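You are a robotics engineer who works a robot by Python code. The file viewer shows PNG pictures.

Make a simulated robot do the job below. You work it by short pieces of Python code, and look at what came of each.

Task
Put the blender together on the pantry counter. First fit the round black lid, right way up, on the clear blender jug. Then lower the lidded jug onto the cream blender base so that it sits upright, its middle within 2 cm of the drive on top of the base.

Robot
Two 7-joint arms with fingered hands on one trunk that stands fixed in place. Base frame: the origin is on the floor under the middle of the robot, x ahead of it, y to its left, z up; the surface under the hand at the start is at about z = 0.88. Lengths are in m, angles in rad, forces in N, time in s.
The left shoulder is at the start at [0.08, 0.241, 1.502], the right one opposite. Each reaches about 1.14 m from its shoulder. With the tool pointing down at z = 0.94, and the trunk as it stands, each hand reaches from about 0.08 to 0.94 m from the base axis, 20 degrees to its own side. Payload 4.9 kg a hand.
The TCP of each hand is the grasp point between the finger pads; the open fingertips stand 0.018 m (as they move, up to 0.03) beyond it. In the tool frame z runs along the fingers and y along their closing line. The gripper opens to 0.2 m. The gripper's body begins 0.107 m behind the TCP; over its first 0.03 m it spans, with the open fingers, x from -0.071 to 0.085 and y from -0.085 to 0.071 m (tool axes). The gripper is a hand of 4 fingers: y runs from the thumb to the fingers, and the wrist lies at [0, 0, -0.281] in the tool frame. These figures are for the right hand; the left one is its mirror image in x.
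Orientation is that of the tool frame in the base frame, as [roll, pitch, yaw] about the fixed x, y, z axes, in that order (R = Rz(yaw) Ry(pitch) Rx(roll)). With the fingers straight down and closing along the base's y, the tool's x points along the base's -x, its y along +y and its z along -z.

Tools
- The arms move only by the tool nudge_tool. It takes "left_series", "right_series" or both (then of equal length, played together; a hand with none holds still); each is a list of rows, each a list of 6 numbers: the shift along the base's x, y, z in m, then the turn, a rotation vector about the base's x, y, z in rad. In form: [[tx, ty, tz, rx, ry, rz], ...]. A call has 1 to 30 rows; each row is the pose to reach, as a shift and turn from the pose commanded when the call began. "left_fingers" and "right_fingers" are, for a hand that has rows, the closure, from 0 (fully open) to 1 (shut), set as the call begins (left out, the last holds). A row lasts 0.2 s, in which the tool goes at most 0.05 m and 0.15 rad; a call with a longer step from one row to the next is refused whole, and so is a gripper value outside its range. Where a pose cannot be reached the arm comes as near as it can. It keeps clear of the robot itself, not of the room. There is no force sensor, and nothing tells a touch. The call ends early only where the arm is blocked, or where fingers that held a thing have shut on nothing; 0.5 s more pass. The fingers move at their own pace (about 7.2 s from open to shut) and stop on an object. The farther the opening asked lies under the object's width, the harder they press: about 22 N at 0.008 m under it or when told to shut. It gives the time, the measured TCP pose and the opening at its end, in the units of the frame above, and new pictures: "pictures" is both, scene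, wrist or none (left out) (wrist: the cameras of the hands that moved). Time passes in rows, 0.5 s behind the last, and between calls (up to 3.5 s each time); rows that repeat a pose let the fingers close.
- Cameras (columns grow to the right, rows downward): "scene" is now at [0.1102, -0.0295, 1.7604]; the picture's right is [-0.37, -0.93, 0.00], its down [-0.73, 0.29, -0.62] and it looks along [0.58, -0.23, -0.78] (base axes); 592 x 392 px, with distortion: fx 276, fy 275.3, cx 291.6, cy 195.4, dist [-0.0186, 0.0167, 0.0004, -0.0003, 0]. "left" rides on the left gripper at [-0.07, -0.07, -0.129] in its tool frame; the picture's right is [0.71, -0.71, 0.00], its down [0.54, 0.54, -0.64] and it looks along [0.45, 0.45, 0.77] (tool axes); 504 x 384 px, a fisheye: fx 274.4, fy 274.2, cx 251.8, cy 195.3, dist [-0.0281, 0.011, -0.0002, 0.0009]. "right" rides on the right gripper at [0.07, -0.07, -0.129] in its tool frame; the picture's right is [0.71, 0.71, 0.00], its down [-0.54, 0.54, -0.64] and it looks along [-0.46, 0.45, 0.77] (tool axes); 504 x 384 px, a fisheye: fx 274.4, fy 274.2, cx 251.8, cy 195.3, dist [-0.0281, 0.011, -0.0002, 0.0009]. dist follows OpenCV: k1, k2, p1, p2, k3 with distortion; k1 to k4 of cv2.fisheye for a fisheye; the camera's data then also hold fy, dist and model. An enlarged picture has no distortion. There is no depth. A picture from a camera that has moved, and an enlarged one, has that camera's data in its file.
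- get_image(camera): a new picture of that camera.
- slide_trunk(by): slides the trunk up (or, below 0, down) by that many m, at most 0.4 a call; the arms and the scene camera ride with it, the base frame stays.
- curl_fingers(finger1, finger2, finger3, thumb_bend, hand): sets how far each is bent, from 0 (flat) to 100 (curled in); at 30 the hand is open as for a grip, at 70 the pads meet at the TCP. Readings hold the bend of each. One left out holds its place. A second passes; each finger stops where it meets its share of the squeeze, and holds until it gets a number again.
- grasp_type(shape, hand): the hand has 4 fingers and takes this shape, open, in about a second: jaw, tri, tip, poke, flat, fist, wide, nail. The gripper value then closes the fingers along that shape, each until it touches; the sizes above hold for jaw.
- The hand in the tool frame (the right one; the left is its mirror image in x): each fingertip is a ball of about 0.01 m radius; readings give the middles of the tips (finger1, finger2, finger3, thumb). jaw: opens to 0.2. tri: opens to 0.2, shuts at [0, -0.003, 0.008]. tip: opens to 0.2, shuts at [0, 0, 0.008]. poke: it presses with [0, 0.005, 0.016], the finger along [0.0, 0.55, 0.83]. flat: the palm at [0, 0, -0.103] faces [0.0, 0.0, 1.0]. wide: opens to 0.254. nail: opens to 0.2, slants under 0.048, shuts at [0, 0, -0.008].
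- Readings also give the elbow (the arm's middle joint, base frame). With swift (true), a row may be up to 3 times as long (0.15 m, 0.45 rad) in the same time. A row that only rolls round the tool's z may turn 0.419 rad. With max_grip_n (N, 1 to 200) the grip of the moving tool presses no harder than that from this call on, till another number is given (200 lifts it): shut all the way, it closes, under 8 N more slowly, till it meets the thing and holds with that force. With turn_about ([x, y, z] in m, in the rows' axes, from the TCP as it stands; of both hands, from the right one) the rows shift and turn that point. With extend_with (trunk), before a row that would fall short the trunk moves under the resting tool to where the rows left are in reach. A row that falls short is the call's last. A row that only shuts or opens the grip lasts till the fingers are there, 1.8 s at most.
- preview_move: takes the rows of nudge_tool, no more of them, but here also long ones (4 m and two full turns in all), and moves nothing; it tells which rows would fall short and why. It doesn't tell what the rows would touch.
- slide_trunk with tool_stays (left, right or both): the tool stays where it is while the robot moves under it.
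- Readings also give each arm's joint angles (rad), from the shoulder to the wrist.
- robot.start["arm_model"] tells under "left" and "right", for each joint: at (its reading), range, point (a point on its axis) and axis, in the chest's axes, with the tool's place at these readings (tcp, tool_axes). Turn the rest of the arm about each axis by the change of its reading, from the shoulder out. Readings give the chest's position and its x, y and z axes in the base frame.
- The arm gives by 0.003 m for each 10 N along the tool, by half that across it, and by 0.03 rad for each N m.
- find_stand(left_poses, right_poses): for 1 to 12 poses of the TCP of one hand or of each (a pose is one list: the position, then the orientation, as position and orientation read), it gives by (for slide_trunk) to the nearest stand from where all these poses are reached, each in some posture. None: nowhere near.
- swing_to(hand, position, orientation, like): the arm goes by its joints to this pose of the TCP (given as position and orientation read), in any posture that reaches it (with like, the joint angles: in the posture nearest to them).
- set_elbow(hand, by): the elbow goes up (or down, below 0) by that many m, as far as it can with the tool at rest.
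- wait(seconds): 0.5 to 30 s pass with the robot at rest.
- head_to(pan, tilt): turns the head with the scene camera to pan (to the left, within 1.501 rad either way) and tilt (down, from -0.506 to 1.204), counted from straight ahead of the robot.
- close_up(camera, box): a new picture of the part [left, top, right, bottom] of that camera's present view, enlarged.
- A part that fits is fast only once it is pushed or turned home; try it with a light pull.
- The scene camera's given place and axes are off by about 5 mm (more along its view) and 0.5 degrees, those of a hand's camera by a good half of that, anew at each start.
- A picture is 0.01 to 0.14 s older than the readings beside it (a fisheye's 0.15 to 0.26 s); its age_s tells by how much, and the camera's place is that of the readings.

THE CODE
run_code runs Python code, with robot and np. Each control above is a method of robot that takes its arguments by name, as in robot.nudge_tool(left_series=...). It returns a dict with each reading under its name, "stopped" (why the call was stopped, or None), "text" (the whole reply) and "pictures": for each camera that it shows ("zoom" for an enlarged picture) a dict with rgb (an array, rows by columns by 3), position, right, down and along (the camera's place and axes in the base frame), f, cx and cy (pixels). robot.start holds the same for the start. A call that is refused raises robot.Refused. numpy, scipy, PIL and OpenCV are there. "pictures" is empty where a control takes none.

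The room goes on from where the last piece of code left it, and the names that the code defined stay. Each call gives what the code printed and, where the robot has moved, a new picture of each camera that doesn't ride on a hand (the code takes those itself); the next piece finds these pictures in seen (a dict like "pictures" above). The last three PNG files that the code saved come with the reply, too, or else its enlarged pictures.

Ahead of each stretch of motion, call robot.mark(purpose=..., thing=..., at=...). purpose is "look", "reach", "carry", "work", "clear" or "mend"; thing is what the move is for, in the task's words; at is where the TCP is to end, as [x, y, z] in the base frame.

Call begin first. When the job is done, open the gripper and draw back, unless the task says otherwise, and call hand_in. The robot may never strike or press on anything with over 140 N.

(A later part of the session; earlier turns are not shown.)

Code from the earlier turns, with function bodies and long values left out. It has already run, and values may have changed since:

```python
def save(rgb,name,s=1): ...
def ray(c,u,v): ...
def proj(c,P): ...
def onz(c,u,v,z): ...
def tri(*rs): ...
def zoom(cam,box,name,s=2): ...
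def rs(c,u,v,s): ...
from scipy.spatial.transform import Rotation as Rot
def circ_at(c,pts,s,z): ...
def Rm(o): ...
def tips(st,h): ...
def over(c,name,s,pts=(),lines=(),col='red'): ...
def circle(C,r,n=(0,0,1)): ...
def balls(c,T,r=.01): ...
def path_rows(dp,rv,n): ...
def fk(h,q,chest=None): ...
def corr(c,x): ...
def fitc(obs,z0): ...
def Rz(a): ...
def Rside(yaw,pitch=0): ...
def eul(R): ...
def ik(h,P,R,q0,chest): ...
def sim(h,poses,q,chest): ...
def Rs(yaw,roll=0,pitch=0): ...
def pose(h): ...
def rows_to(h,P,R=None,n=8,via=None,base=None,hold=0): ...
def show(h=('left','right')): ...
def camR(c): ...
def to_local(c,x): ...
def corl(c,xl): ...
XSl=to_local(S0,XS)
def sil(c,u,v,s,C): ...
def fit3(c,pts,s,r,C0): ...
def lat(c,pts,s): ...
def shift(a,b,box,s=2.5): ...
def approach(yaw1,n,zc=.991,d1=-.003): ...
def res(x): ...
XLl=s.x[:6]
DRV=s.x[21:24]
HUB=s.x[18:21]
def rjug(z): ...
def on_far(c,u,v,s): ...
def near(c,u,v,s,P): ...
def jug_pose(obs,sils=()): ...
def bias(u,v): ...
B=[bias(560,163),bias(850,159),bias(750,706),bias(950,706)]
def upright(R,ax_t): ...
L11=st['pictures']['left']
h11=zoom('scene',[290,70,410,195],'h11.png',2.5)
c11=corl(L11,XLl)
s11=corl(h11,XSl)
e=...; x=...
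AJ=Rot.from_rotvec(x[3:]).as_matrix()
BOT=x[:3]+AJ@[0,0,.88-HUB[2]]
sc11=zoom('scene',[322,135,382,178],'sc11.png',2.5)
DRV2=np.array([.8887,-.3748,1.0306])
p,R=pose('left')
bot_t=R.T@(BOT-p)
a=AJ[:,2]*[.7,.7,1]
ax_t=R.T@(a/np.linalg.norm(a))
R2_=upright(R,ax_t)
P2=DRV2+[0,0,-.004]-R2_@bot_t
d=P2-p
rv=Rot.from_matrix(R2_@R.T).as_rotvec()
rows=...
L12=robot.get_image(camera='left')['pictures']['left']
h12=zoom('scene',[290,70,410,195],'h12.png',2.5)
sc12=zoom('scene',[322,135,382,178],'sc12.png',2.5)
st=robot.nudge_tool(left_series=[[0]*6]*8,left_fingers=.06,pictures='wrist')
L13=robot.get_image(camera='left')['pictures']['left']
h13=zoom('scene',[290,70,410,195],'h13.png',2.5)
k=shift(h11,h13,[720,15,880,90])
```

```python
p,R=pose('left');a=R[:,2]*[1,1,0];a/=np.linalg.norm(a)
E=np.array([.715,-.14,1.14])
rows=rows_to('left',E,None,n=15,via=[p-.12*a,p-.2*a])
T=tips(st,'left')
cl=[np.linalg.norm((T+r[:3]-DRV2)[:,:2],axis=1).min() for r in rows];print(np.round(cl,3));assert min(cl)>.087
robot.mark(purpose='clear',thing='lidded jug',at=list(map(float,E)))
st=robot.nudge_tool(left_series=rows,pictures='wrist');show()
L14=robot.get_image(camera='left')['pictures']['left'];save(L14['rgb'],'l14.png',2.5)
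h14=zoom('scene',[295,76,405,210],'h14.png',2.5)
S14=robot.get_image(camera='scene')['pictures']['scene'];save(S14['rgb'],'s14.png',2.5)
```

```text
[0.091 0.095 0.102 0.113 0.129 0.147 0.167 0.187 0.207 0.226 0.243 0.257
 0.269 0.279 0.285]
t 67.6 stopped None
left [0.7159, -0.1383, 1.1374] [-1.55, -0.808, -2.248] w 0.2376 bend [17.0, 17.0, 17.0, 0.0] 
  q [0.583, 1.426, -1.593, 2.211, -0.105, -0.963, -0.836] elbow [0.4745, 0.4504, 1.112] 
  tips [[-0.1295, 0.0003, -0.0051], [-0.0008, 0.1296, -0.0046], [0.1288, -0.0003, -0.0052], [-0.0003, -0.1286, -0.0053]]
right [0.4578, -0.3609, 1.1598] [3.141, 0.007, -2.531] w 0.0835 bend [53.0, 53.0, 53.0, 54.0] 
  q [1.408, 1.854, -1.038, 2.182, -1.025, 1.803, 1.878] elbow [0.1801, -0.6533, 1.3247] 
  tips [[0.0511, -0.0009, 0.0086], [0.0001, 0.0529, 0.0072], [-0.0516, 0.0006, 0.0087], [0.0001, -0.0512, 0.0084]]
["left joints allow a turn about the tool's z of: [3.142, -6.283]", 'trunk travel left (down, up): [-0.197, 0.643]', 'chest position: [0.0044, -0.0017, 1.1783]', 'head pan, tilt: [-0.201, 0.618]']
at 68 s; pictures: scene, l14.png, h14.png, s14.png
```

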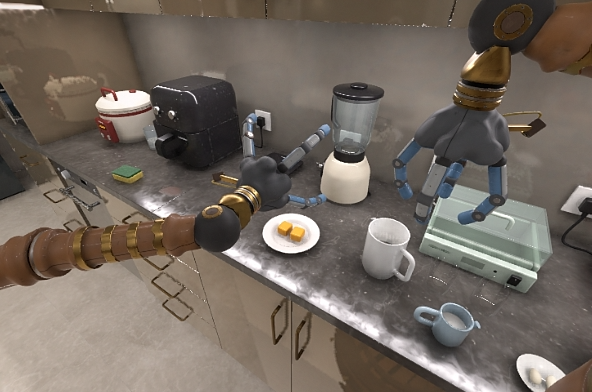

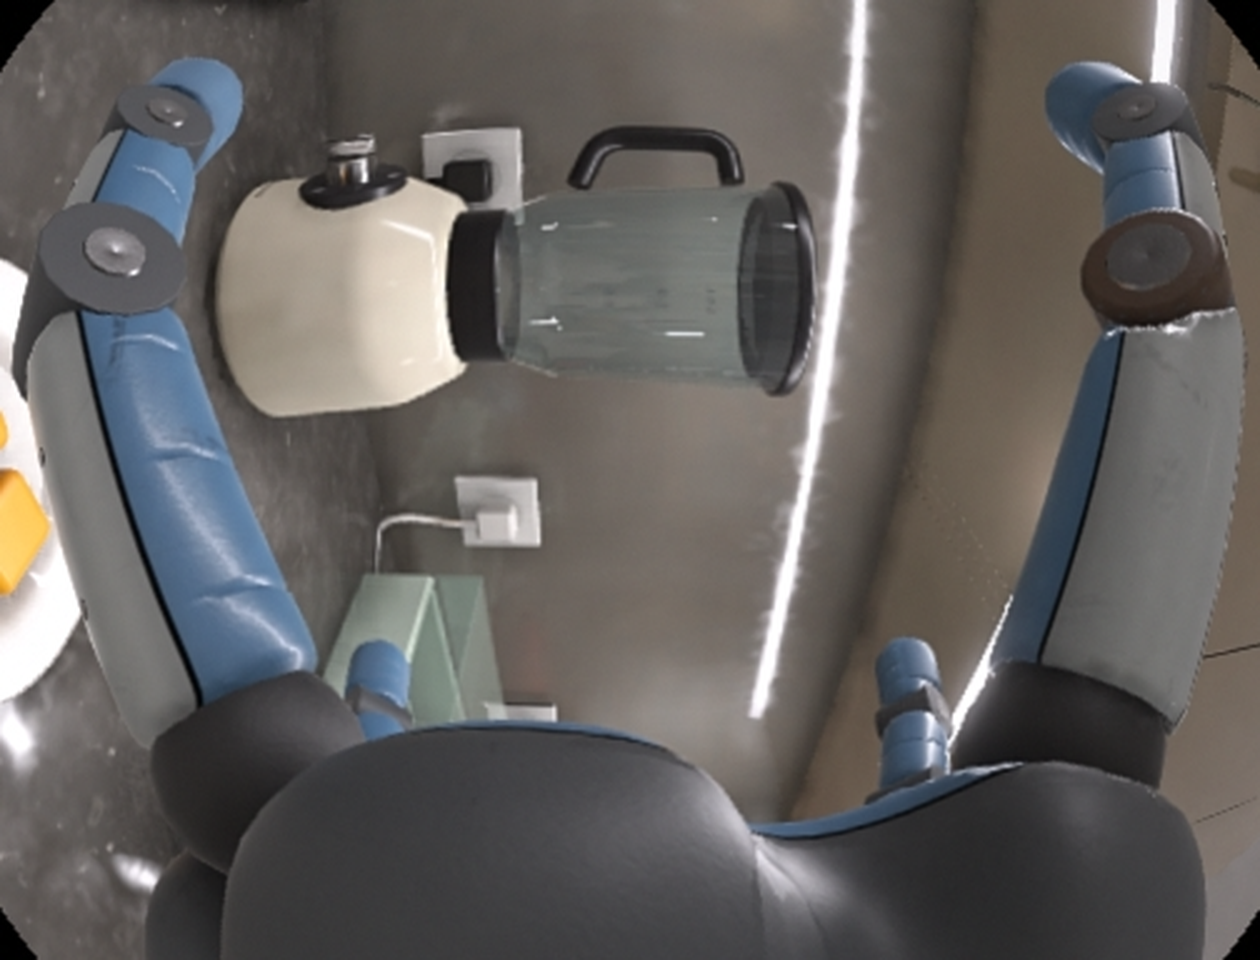

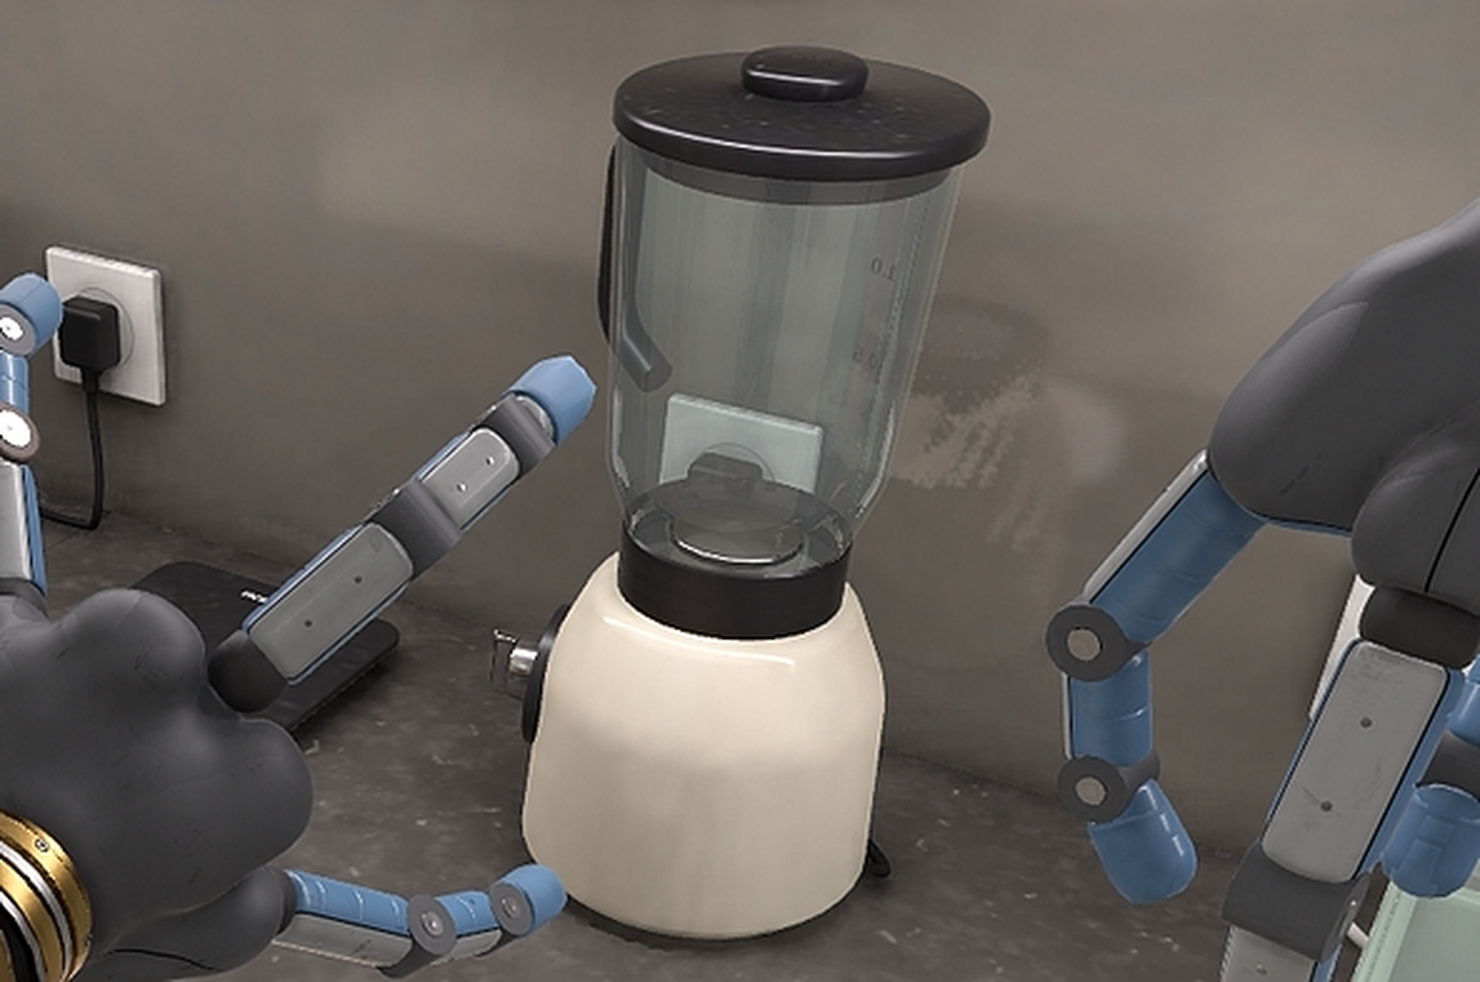

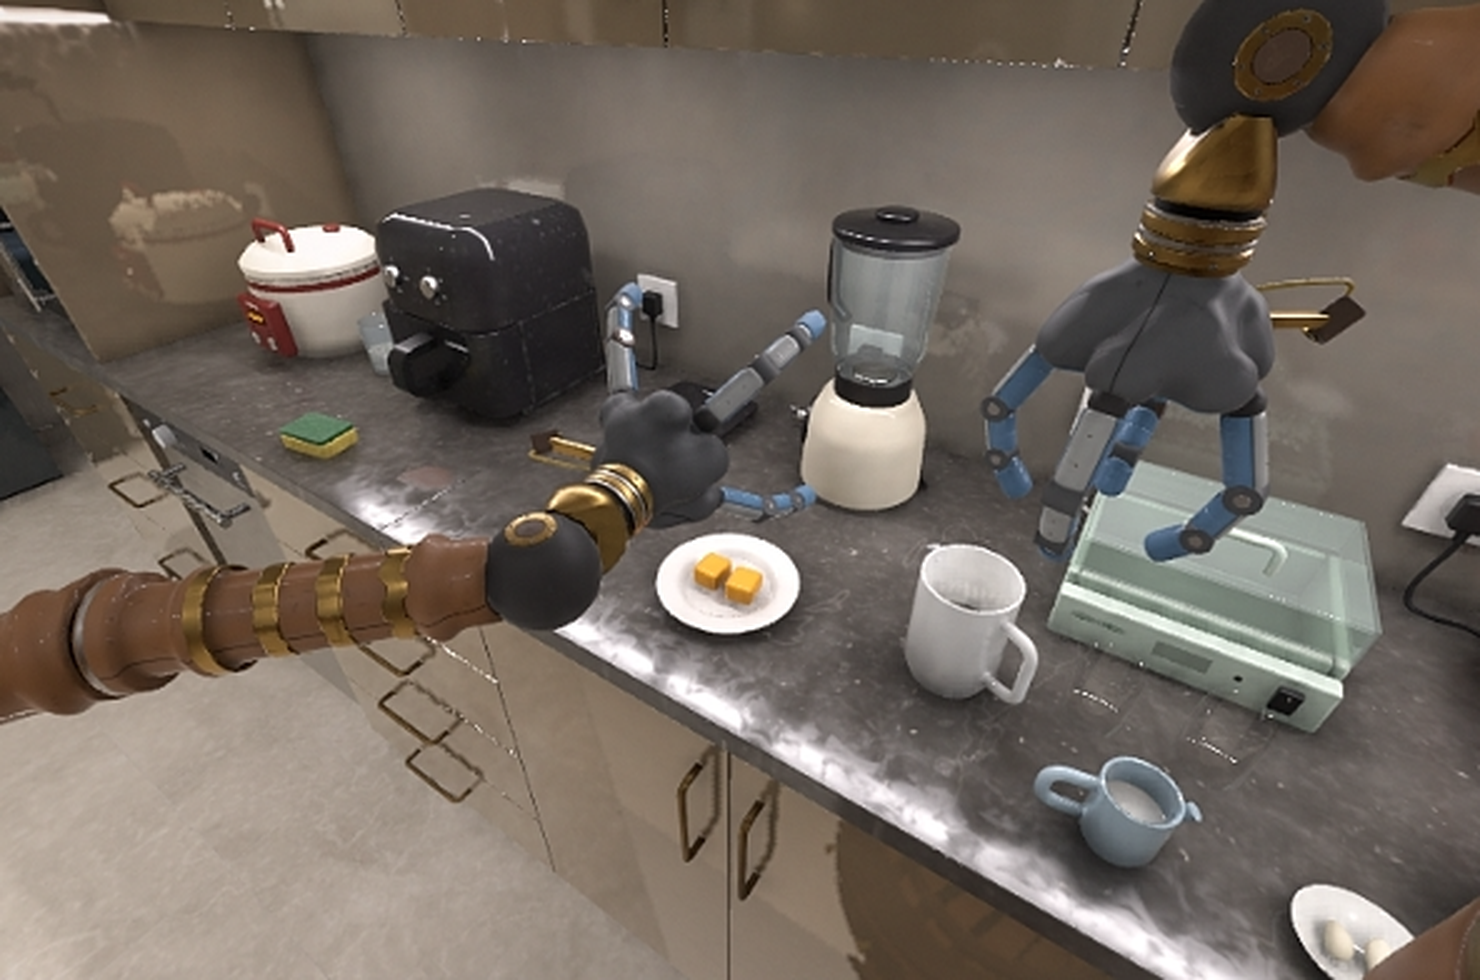

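```python
def mid(c,a,b):
    A=sil(c,*a,2.5,DRV2[:2]);B_=sil(c,*b,2.5,DRV2[:2]);return round((A[0]+B_[0])/2,4),round(abs(A[0]-B_[0])/2,4),A[1],B_[1]
cs=corl(h14,XSl);cl=corl(L14,XLl)
print('scene base',mid(cs,(523,822),(868,858)),'collar',mid(cs,(618,572),(843,598)),'lid',mid(cs,(613,105),(990,125)))
print('left base',mid(cl,(275,181),(285,416)),'collar',mid(cl,(485,211),(485,361)),'lid',mid(cl,(783,182),(778,396)))
f1=zoom('left',[270,55,345,170],'f1.png',2)
f2=zoom('left',[105,45,225,170],'f2.png',2)
```

```text
scene base (0.0006, 0.0849, 0.8921, 0.8973) collar (-0.0002, 0.051, 1.0338, 1.0329) lid (-0.0016, 0.0732, 1.2417, 1.2435)
left base (0.0023, 0.0844, 0.8969, 0.8976) collar (0.0012, 0.0501, 1.0453, 1.0446) lid (0.0015, 0.072, 1.2366, 1.2377)
at 68 s; pictures: f1.png, f2.png
```

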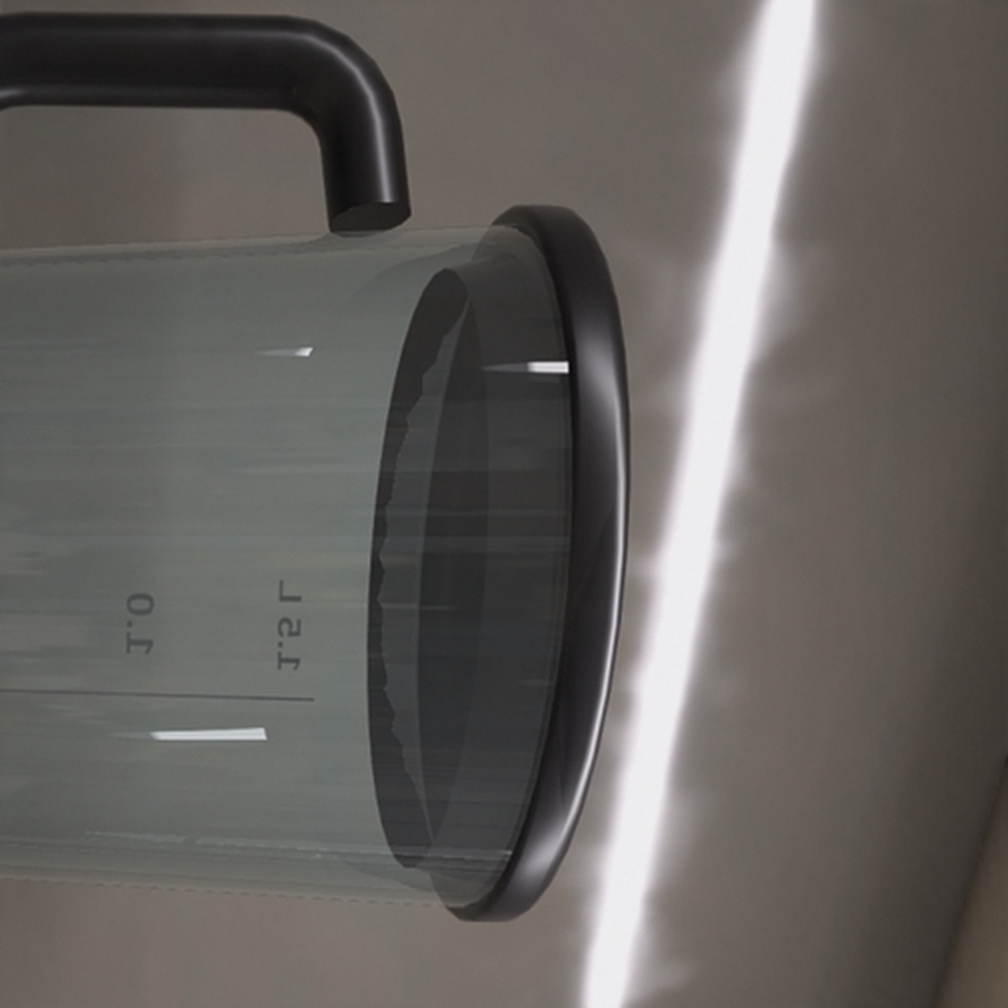

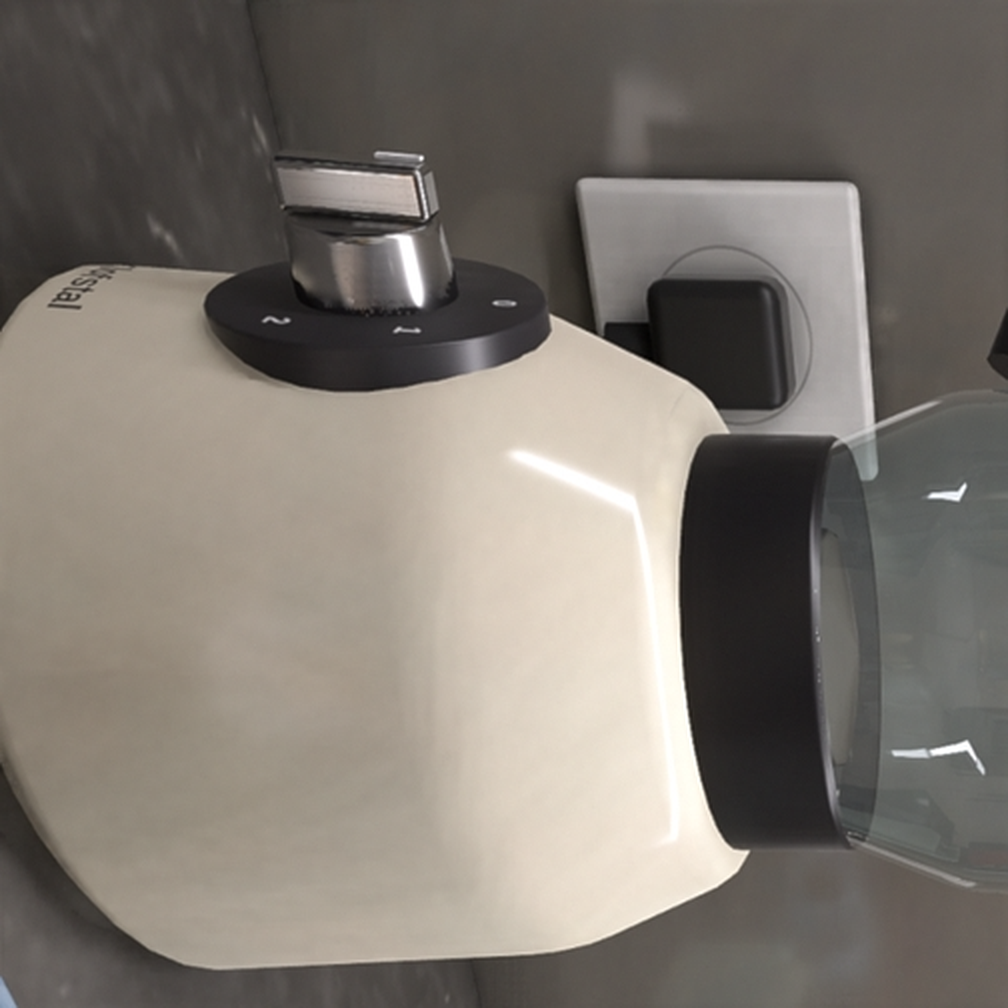

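Request:
hand_in()

```text
Handed in.
```

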